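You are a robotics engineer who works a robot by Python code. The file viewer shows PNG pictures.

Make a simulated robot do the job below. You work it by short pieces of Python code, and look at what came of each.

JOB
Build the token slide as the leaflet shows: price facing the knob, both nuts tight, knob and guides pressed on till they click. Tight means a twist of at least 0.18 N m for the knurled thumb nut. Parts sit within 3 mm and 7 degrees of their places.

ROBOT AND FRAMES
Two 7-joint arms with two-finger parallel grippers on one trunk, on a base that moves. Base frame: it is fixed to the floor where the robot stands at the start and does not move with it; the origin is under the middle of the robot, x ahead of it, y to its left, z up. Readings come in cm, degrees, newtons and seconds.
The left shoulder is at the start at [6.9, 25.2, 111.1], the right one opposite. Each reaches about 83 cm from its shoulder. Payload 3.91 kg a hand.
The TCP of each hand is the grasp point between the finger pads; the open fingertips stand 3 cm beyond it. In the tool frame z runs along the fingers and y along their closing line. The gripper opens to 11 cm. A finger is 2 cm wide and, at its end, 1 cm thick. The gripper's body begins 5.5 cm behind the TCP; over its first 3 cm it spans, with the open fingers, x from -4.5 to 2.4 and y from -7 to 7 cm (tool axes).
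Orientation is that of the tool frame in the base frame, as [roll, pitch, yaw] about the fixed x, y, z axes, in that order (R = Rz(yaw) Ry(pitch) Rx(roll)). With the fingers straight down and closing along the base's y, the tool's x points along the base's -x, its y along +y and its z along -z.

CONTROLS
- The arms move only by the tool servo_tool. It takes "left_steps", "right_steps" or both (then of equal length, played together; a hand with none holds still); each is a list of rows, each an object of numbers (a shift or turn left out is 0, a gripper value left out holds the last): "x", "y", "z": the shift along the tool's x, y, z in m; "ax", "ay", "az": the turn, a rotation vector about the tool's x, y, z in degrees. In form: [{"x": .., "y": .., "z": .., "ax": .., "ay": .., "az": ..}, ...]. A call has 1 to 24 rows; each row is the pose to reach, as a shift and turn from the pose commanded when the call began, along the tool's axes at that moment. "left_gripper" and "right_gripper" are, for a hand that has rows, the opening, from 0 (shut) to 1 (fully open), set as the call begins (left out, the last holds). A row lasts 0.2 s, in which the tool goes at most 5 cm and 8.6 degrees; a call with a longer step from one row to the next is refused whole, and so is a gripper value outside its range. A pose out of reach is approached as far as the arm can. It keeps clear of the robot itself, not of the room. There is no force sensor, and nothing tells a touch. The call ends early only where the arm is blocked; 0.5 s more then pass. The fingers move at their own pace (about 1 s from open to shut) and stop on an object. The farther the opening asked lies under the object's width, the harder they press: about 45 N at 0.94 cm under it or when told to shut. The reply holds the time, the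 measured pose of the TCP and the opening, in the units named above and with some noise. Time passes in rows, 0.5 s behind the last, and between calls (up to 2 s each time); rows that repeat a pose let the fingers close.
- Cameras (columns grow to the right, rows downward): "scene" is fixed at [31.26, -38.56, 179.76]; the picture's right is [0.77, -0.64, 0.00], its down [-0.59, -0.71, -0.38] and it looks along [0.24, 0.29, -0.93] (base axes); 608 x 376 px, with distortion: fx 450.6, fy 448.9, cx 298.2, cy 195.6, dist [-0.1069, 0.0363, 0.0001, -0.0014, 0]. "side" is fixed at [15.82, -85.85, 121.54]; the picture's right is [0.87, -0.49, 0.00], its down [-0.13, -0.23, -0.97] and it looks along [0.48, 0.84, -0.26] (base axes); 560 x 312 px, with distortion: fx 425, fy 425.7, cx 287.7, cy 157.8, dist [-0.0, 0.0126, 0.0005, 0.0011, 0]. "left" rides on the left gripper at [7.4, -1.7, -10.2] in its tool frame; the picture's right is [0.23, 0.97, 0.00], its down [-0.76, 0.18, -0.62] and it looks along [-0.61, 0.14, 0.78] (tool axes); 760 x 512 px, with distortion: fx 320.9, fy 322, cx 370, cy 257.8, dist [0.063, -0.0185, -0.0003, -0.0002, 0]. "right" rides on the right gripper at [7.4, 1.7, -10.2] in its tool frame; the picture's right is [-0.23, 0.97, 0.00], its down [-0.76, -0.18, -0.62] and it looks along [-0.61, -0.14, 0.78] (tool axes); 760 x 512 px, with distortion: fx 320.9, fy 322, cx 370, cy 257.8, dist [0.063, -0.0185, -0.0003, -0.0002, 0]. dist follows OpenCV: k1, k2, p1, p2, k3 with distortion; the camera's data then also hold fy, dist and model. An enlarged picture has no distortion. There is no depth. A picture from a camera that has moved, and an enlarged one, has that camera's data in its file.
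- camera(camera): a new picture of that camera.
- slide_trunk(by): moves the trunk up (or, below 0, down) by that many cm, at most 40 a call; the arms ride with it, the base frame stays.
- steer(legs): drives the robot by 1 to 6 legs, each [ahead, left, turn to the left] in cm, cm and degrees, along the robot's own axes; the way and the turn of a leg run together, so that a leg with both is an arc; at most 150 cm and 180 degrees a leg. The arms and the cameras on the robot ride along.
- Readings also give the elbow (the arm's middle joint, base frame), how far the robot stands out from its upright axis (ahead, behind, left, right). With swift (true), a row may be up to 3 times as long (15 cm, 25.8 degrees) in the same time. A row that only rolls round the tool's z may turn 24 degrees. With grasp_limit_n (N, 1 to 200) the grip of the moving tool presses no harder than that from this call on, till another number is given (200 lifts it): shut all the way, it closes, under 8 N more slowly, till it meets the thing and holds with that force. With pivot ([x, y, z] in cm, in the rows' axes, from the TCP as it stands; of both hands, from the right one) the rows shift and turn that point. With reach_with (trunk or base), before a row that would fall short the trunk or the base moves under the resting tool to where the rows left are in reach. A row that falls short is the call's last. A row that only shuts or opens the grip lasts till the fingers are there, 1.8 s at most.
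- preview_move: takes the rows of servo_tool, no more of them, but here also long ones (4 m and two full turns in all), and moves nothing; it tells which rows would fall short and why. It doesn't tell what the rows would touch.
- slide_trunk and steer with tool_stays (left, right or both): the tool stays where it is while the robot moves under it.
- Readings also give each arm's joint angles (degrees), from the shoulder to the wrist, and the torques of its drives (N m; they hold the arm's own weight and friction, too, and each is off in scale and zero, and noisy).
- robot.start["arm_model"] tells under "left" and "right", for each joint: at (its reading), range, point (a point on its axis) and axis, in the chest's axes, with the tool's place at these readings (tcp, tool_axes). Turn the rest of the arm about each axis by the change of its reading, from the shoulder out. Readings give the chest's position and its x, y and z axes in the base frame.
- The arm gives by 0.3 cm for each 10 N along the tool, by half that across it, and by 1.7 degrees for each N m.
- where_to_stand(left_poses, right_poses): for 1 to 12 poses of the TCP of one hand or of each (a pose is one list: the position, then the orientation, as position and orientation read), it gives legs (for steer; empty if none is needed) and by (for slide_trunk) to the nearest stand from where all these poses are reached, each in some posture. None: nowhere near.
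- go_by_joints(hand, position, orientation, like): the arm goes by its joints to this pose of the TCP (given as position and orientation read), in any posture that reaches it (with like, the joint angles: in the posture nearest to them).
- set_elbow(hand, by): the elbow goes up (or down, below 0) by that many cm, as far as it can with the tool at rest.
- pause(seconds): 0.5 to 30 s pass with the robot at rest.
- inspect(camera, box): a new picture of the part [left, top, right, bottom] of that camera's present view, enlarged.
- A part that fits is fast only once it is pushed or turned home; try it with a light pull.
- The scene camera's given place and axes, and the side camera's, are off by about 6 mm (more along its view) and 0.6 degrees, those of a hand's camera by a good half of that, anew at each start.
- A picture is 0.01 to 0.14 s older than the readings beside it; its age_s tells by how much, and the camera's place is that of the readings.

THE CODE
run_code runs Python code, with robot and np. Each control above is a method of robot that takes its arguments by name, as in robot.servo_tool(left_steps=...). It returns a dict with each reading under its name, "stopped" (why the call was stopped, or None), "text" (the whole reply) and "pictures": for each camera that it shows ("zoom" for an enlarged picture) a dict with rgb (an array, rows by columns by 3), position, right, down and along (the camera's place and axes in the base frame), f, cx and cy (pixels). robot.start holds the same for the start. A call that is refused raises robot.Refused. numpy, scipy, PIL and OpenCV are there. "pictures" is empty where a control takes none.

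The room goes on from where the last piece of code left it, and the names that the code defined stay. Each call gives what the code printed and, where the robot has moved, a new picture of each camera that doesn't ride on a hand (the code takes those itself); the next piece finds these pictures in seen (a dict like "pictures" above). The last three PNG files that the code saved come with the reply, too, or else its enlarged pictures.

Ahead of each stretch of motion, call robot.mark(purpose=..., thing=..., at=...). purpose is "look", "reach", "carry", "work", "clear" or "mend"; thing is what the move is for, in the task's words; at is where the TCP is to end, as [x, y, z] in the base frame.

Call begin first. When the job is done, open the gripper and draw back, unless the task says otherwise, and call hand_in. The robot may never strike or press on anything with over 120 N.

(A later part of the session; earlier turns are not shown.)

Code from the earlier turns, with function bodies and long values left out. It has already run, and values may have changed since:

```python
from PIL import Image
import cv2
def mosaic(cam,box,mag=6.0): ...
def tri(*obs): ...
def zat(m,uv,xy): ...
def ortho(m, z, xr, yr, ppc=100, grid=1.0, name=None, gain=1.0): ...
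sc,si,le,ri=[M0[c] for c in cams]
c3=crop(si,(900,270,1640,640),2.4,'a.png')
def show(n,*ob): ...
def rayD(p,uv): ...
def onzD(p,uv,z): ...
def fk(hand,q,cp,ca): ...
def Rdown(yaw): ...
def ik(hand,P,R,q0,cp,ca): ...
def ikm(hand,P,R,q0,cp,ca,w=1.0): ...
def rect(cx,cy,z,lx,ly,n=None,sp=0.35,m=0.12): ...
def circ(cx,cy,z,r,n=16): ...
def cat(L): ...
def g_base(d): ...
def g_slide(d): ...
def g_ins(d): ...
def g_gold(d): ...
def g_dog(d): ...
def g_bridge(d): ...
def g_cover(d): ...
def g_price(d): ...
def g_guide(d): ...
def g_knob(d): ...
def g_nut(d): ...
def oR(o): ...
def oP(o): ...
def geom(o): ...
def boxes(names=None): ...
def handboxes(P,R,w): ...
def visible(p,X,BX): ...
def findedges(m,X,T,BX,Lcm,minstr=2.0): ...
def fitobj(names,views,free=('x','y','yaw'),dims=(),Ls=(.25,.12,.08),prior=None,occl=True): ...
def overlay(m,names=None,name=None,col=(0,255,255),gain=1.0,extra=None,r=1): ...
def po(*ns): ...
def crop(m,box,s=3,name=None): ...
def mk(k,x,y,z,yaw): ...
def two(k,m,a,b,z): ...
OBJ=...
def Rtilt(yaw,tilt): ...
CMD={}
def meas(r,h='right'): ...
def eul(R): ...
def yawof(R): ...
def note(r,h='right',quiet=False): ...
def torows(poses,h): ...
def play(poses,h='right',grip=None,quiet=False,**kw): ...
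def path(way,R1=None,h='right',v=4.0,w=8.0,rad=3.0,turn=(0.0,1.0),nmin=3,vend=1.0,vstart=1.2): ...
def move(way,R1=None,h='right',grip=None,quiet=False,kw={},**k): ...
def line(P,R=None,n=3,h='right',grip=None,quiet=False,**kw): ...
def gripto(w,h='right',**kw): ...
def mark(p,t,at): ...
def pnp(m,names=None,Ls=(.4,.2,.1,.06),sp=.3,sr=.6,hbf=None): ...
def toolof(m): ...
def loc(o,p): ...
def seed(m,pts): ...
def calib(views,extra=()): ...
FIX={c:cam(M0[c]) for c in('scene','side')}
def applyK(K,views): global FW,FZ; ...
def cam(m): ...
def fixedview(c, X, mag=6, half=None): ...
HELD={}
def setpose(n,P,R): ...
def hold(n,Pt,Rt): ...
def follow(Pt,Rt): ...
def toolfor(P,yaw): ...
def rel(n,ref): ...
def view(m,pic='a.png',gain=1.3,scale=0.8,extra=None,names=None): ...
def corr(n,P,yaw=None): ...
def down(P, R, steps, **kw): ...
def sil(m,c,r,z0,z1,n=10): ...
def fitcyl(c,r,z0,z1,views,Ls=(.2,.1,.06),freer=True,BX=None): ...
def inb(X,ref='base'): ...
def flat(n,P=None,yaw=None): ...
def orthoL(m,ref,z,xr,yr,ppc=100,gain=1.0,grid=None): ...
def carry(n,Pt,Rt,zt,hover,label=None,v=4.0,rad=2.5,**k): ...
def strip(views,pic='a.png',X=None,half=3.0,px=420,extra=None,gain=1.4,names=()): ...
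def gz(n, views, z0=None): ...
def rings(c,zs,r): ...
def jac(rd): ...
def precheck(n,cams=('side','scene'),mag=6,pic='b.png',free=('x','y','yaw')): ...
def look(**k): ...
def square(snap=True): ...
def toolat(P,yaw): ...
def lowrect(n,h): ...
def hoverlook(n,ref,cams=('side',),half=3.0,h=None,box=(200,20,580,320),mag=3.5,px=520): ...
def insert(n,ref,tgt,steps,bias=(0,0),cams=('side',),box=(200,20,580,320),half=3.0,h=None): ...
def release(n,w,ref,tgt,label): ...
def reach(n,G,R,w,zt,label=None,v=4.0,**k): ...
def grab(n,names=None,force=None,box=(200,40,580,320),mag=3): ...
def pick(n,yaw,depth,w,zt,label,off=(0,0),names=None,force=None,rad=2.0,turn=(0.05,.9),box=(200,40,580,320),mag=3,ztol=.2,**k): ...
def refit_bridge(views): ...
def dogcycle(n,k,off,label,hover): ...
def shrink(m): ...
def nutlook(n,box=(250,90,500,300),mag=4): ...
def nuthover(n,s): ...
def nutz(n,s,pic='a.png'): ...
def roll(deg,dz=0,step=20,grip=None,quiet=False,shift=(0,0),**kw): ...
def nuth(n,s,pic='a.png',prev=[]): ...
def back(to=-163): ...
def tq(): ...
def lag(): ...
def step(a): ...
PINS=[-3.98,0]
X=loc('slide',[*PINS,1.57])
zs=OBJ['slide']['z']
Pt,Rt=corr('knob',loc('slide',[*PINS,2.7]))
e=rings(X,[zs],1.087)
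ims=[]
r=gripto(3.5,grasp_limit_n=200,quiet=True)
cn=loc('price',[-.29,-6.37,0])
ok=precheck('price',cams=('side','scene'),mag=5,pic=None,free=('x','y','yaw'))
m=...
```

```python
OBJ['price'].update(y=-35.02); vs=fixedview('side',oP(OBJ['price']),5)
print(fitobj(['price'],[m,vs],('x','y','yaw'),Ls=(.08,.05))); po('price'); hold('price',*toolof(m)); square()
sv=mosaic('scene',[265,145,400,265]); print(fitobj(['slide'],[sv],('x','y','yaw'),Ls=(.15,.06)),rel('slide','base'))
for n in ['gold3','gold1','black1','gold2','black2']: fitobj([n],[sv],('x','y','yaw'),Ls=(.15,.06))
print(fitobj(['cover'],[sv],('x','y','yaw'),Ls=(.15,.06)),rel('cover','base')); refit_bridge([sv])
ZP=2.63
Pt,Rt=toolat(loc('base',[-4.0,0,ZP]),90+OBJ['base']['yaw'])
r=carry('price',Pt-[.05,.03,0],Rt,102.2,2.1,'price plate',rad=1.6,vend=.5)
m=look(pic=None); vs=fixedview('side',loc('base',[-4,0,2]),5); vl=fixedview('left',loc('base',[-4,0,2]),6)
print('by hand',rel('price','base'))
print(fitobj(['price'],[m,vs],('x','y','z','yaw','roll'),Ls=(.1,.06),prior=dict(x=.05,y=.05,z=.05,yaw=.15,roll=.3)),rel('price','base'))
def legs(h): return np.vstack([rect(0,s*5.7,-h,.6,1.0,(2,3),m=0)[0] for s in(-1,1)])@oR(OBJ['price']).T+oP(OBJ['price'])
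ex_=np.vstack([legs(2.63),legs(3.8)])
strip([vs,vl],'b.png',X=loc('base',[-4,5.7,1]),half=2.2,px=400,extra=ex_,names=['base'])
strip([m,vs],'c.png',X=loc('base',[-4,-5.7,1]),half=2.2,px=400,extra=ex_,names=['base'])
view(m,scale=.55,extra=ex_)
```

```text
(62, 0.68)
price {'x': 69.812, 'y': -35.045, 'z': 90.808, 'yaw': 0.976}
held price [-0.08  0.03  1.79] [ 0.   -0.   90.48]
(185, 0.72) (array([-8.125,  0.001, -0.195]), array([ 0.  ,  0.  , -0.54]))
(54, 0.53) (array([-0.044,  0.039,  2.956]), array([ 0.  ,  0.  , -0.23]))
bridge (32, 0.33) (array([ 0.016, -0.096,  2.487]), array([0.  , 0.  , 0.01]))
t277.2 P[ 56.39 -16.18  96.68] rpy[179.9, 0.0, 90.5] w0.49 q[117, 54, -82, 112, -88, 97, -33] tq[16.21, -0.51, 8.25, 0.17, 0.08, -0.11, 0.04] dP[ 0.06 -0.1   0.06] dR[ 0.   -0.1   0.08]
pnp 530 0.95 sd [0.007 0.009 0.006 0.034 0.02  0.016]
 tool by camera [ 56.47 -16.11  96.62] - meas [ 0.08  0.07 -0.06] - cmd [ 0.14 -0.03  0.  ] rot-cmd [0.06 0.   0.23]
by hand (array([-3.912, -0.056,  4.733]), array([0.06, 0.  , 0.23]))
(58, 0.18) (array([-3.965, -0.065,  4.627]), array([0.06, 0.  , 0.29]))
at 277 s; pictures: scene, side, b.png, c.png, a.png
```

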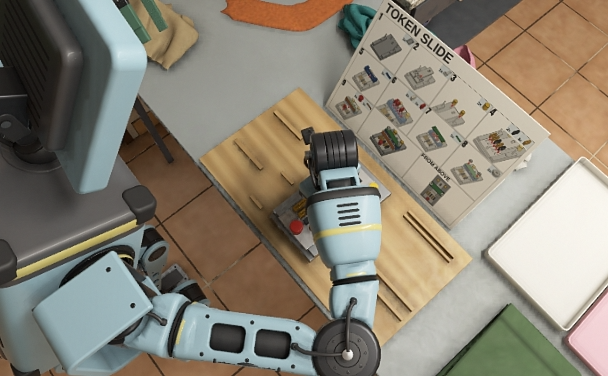

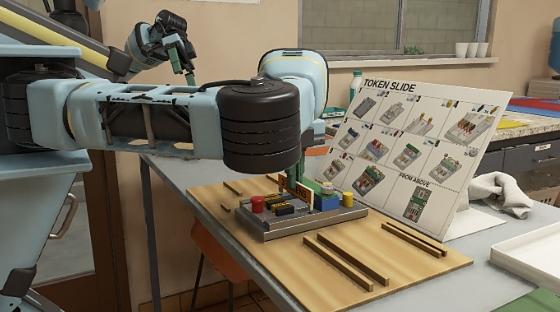

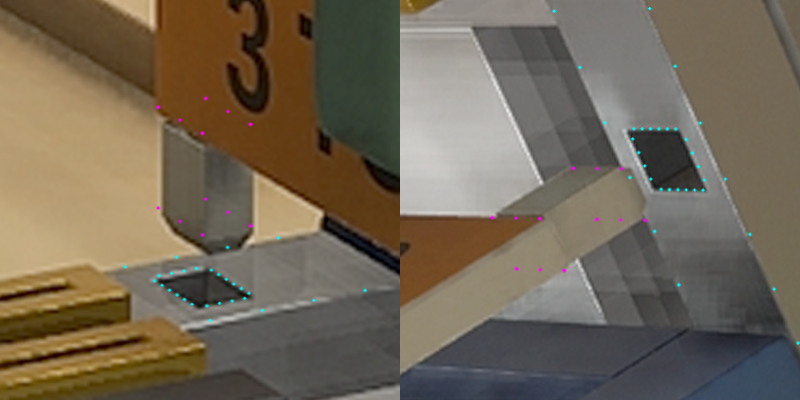

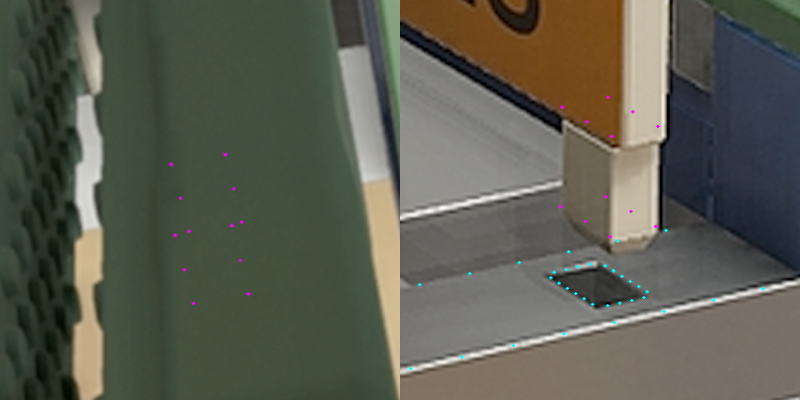

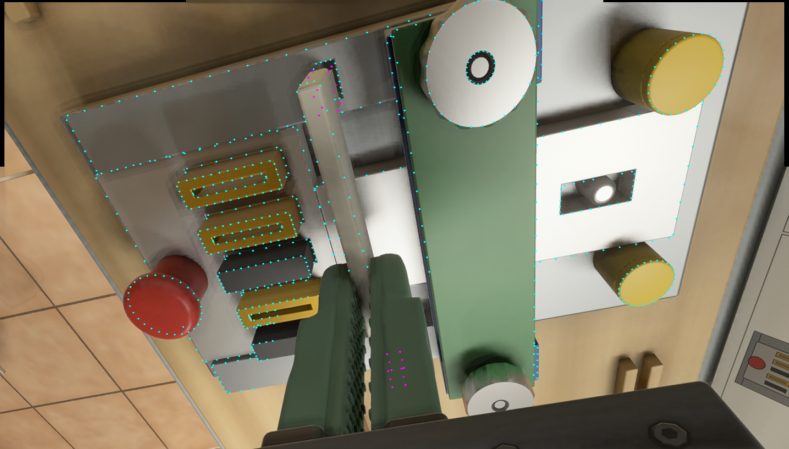

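```python
ZP=2.7
OBJ['price']['x']+=.025; hold('price',*toolof(m))
Pt,Rt=corr('price',loc('base',[-4.0,0,ZP]),OBJ['base']['yaw']+.08)
r=down(Pt,Rt,[1.85,1.6,1.3,.95])
m=look(pic=None); print(rel('price','base'))
if rel('price','base')[0][2]<ZP+1.15:
    r=down(Pt,Rt,[.6,.25,0,-.12])
    m=look(pic=None); print(rel('price','base'))
vs=fixedview('side',loc('base',[-4,0,1]),5); Image.fromarray(cv2.resize(vs['rgb'],None,fx=1.8,fy=1.8,interpolation=cv2.INTER_CUBIC)).save('a.png')
```

```text
held price [-0.09  0.    1.89] [ 0.    0.   90.06]
t278.5 P[ 56.27 -15.93  95.64] rpy[179.9, 0.0, 90.2] w0.49 q[116, 54, -82, 112, -89, 96, -32] tq[15.43, -0.24, 7.94, 0.31, 0.56, -0.03, 0.11] dP[-0.    0.09  0.  ] dR[ 0.   -0.1  -0.01]
pnp 510 0.95 sd [0.007 0.008 0.007 0.036 0.02  0.018]
 tool by camera [ 56.39 -15.92  95.67] - meas [0.12 0.01 0.03] - cmd [0.12 0.1  0.03] rot-cmd [-0.05 -0.13  0.12]
(array([-4.018,  0.121,  3.677]), array([-0.05, -0.13, -0.03]))
t279.7 P[ 56.26 -16.05  94.83] rpy[179.8, 0.1, 90.1] w0.49 q[115, 54, -82, 112, -90, 95, -32] tq[14.43, 0.0, 7.22, 0.56, 0.3, -0.14, 0.05] dP[-0.01 -0.03  0.26] dR[-0.1  -0.2  -0.11]
pnp 485 1.08 sd [0.007 0.009 0.008 0.041 0.021 0.019]
 tool by camera [ 56.39 -15.99  94.76] - meas [ 0.13  0.06 -0.07] - cmd [0.12 0.03 0.19] rot-cmd [ 0.06 -0.01  0.08]
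(array([-4.016,  0.062,  2.771]), array([ 0.06, -0.01, -0.07]))
at 280 s; pictures: scene, side, a.png
```

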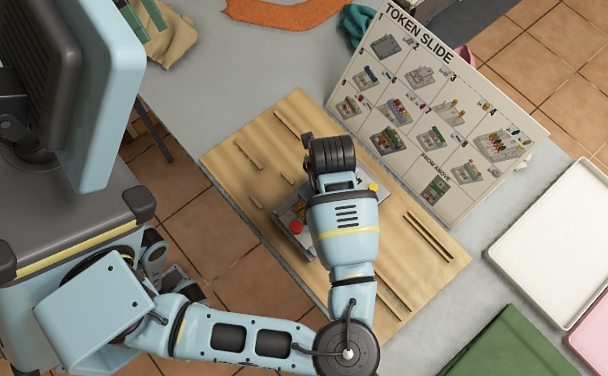

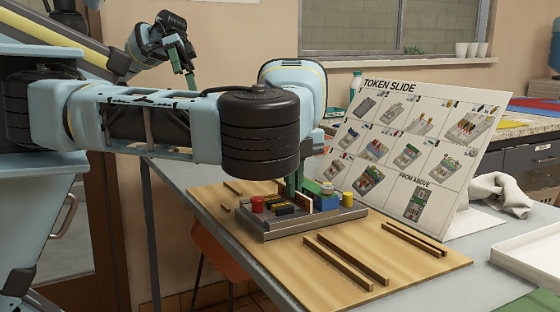

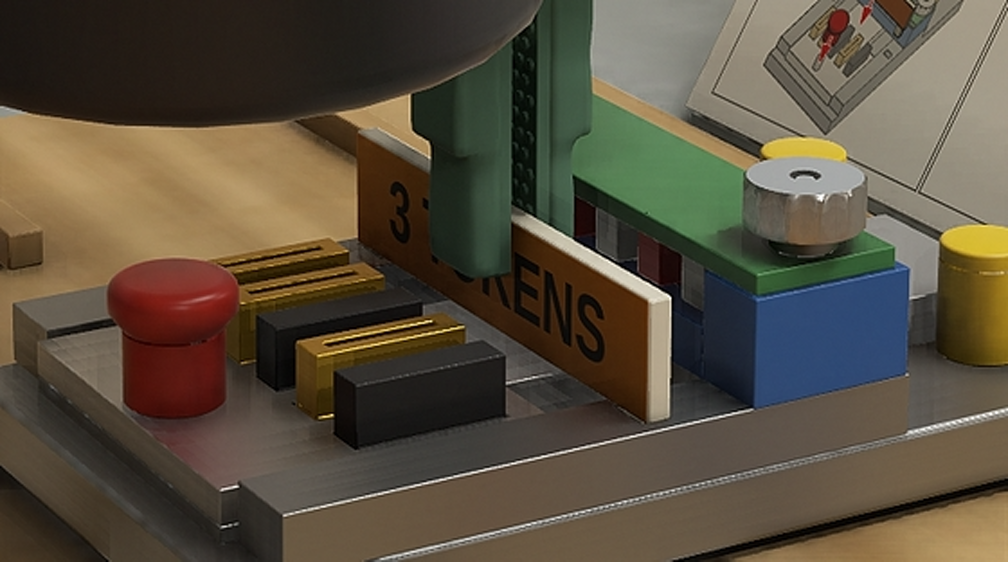

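```python
release('price',1.25,'base',[-4.0,0,ZP],'price plate')
P0=CMD['right'][0]; END=np.array([50,-38,110.]); mark('clear','price plate',END)
r=move([P0+[0,0,6.5]],vend=3,quiet=True)
r=move([[P0[0],P0[1],105],END],grip=11,vstart=3,rad=3)
sv=mosaic('scene',[262,140,402,268]); vs=mosaic('side',[228,160,378,250]); vl=fixedview('left',loc('base',[-3,0,1]),4)
b0=dict(OBJ['base']); print('base',fitobj(['base'],[sv,vs],('x','y','yaw'),Ls=(.15,.06))); po('base')
for n in ['slide','gold3','gold1','black1','gold2','black2','bridge','cover','price']:
    q=fitobj([n],[sv,vs],('x','y','z','yaw'),Ls=(.15,.06)); print(n,q,rel(n,'slide' if n[:4] in('gold','blac') else 'base'))
for n in ['guideL','guideR','nutL','nutR']:
    q=fitobj([n],[sv,vs],('x','y','z'),Ls=(.15,.06)); print(n,q,rel(n,'base')[0])
Image.fromarray(sv['rgb']).save('a.png'); Image.fromarray(cv2.resize(vs['rgb'],None,fx=1.4,fy=1.4,interpolation=cv2.INTER_CUBIC)).save('b.png'); Image.fromarray(vl['rgb']).save('c.png')
```

```text
t283.3 P[ 49.89 -37.94 109.92] rpy[179.9, 0.1, 90.1] w10.96 q[138, 80, -82, 103, -80, 115, -64] tq[10.38, -5.48, 7.78, -0.11, -0.01, -0.08, 0.08] dP[-0.11  0.06 -0.08] dR[-0.1  -0.1  -0.11]
base (164, 0.62)
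base {'x': 60.397, 'y': -16.13, 'z': 90.1, 'yaw': 0.302}
slide (240, 0.79) (array([-8.125,  0.01 , -0.203]), array([ 0.  ,  0.  , -0.43]))
gold3 (103, 0.56) (array([0.063, 3.594, 1.368]), array([ 0.  ,  0.  , -0.01]))
gold1 (109, 0.64) (array([0.011, 1.801, 1.366]), array([ 0.  ,  0.  , -0.16]))
black1 (70, 0.83) (array([-0.011,  0.05 ,  1.403]), array([0.  , 0.  , 0.31]))
gold2 (104, 0.41) (array([ 0.059, -1.754,  1.366]), array([ 0.  ,  0.  , -0.23]))
black2 (72, 0.64) (array([ 0.013, -3.579,  1.366]), array([0.  , 0.  , 0.29]))
bridge (72, 0.66) (array([ 0.011, -0.093,  2.539]), array([0.  , 0.  , 0.16]))
cover (105, 0.43) (array([-0.031,  0.071,  2.952]), array([ 0.,  0., -0.]))
price (112, 0.23) (array([-4.047, -0.02 ,  2.768]), array([ 0.  ,  0.  , -0.02]))
guideL (51, 0.24) [6.507 3.616 1.306]
guideR (58, 0.44) [ 6.508 -3.62   1.291]
nutL (94, 0.24) [0.003 5.711 4.569]
nutR (98, 0.22) [-0.017 -5.709  4.588]
at 283 s; pictures: scene, side, a.png, b.png, c.png
```

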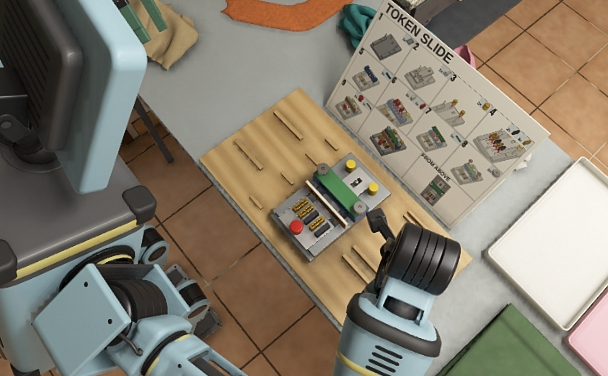

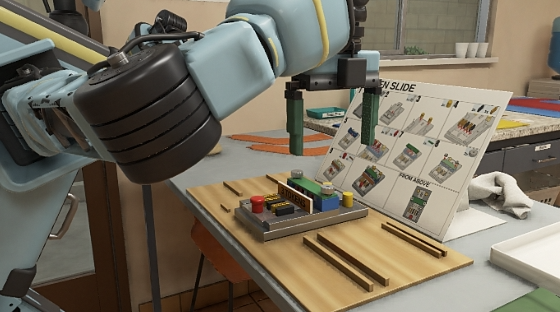

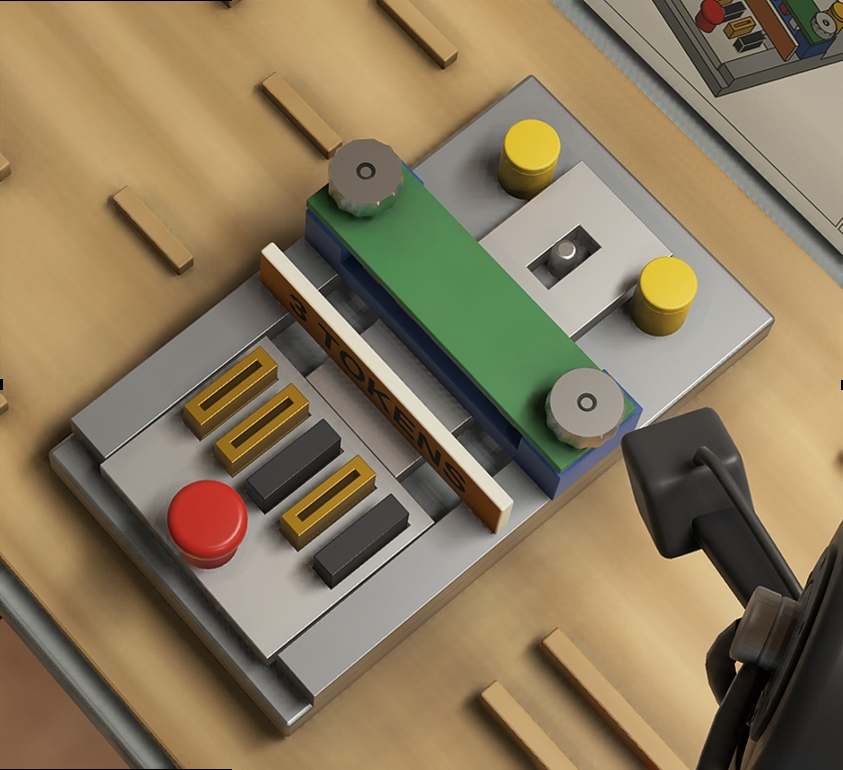

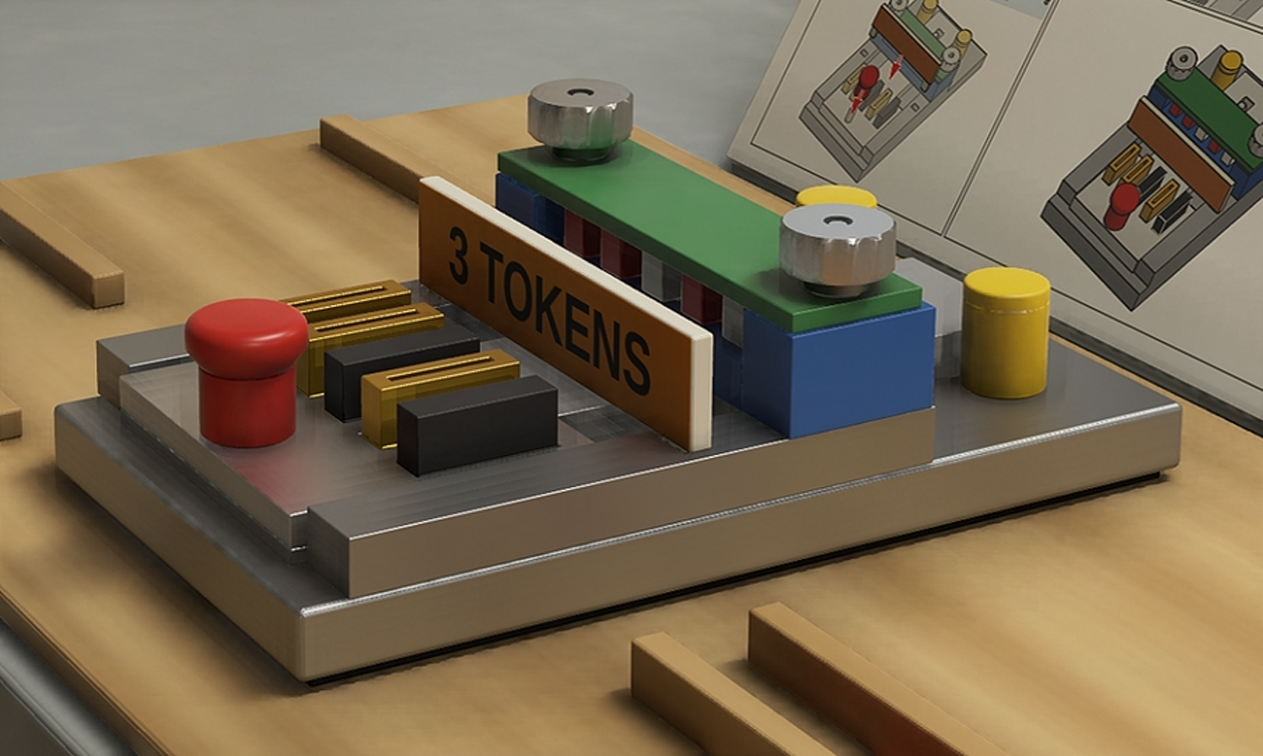

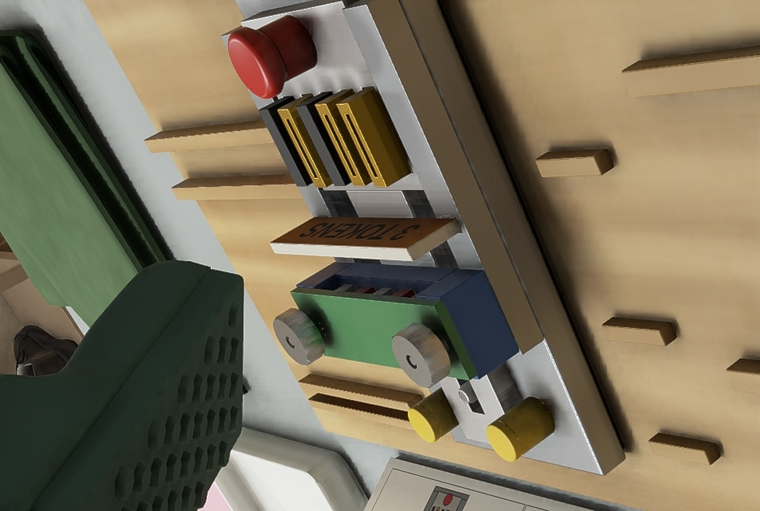

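Request:
hand_in()

```text
Handed in.
```

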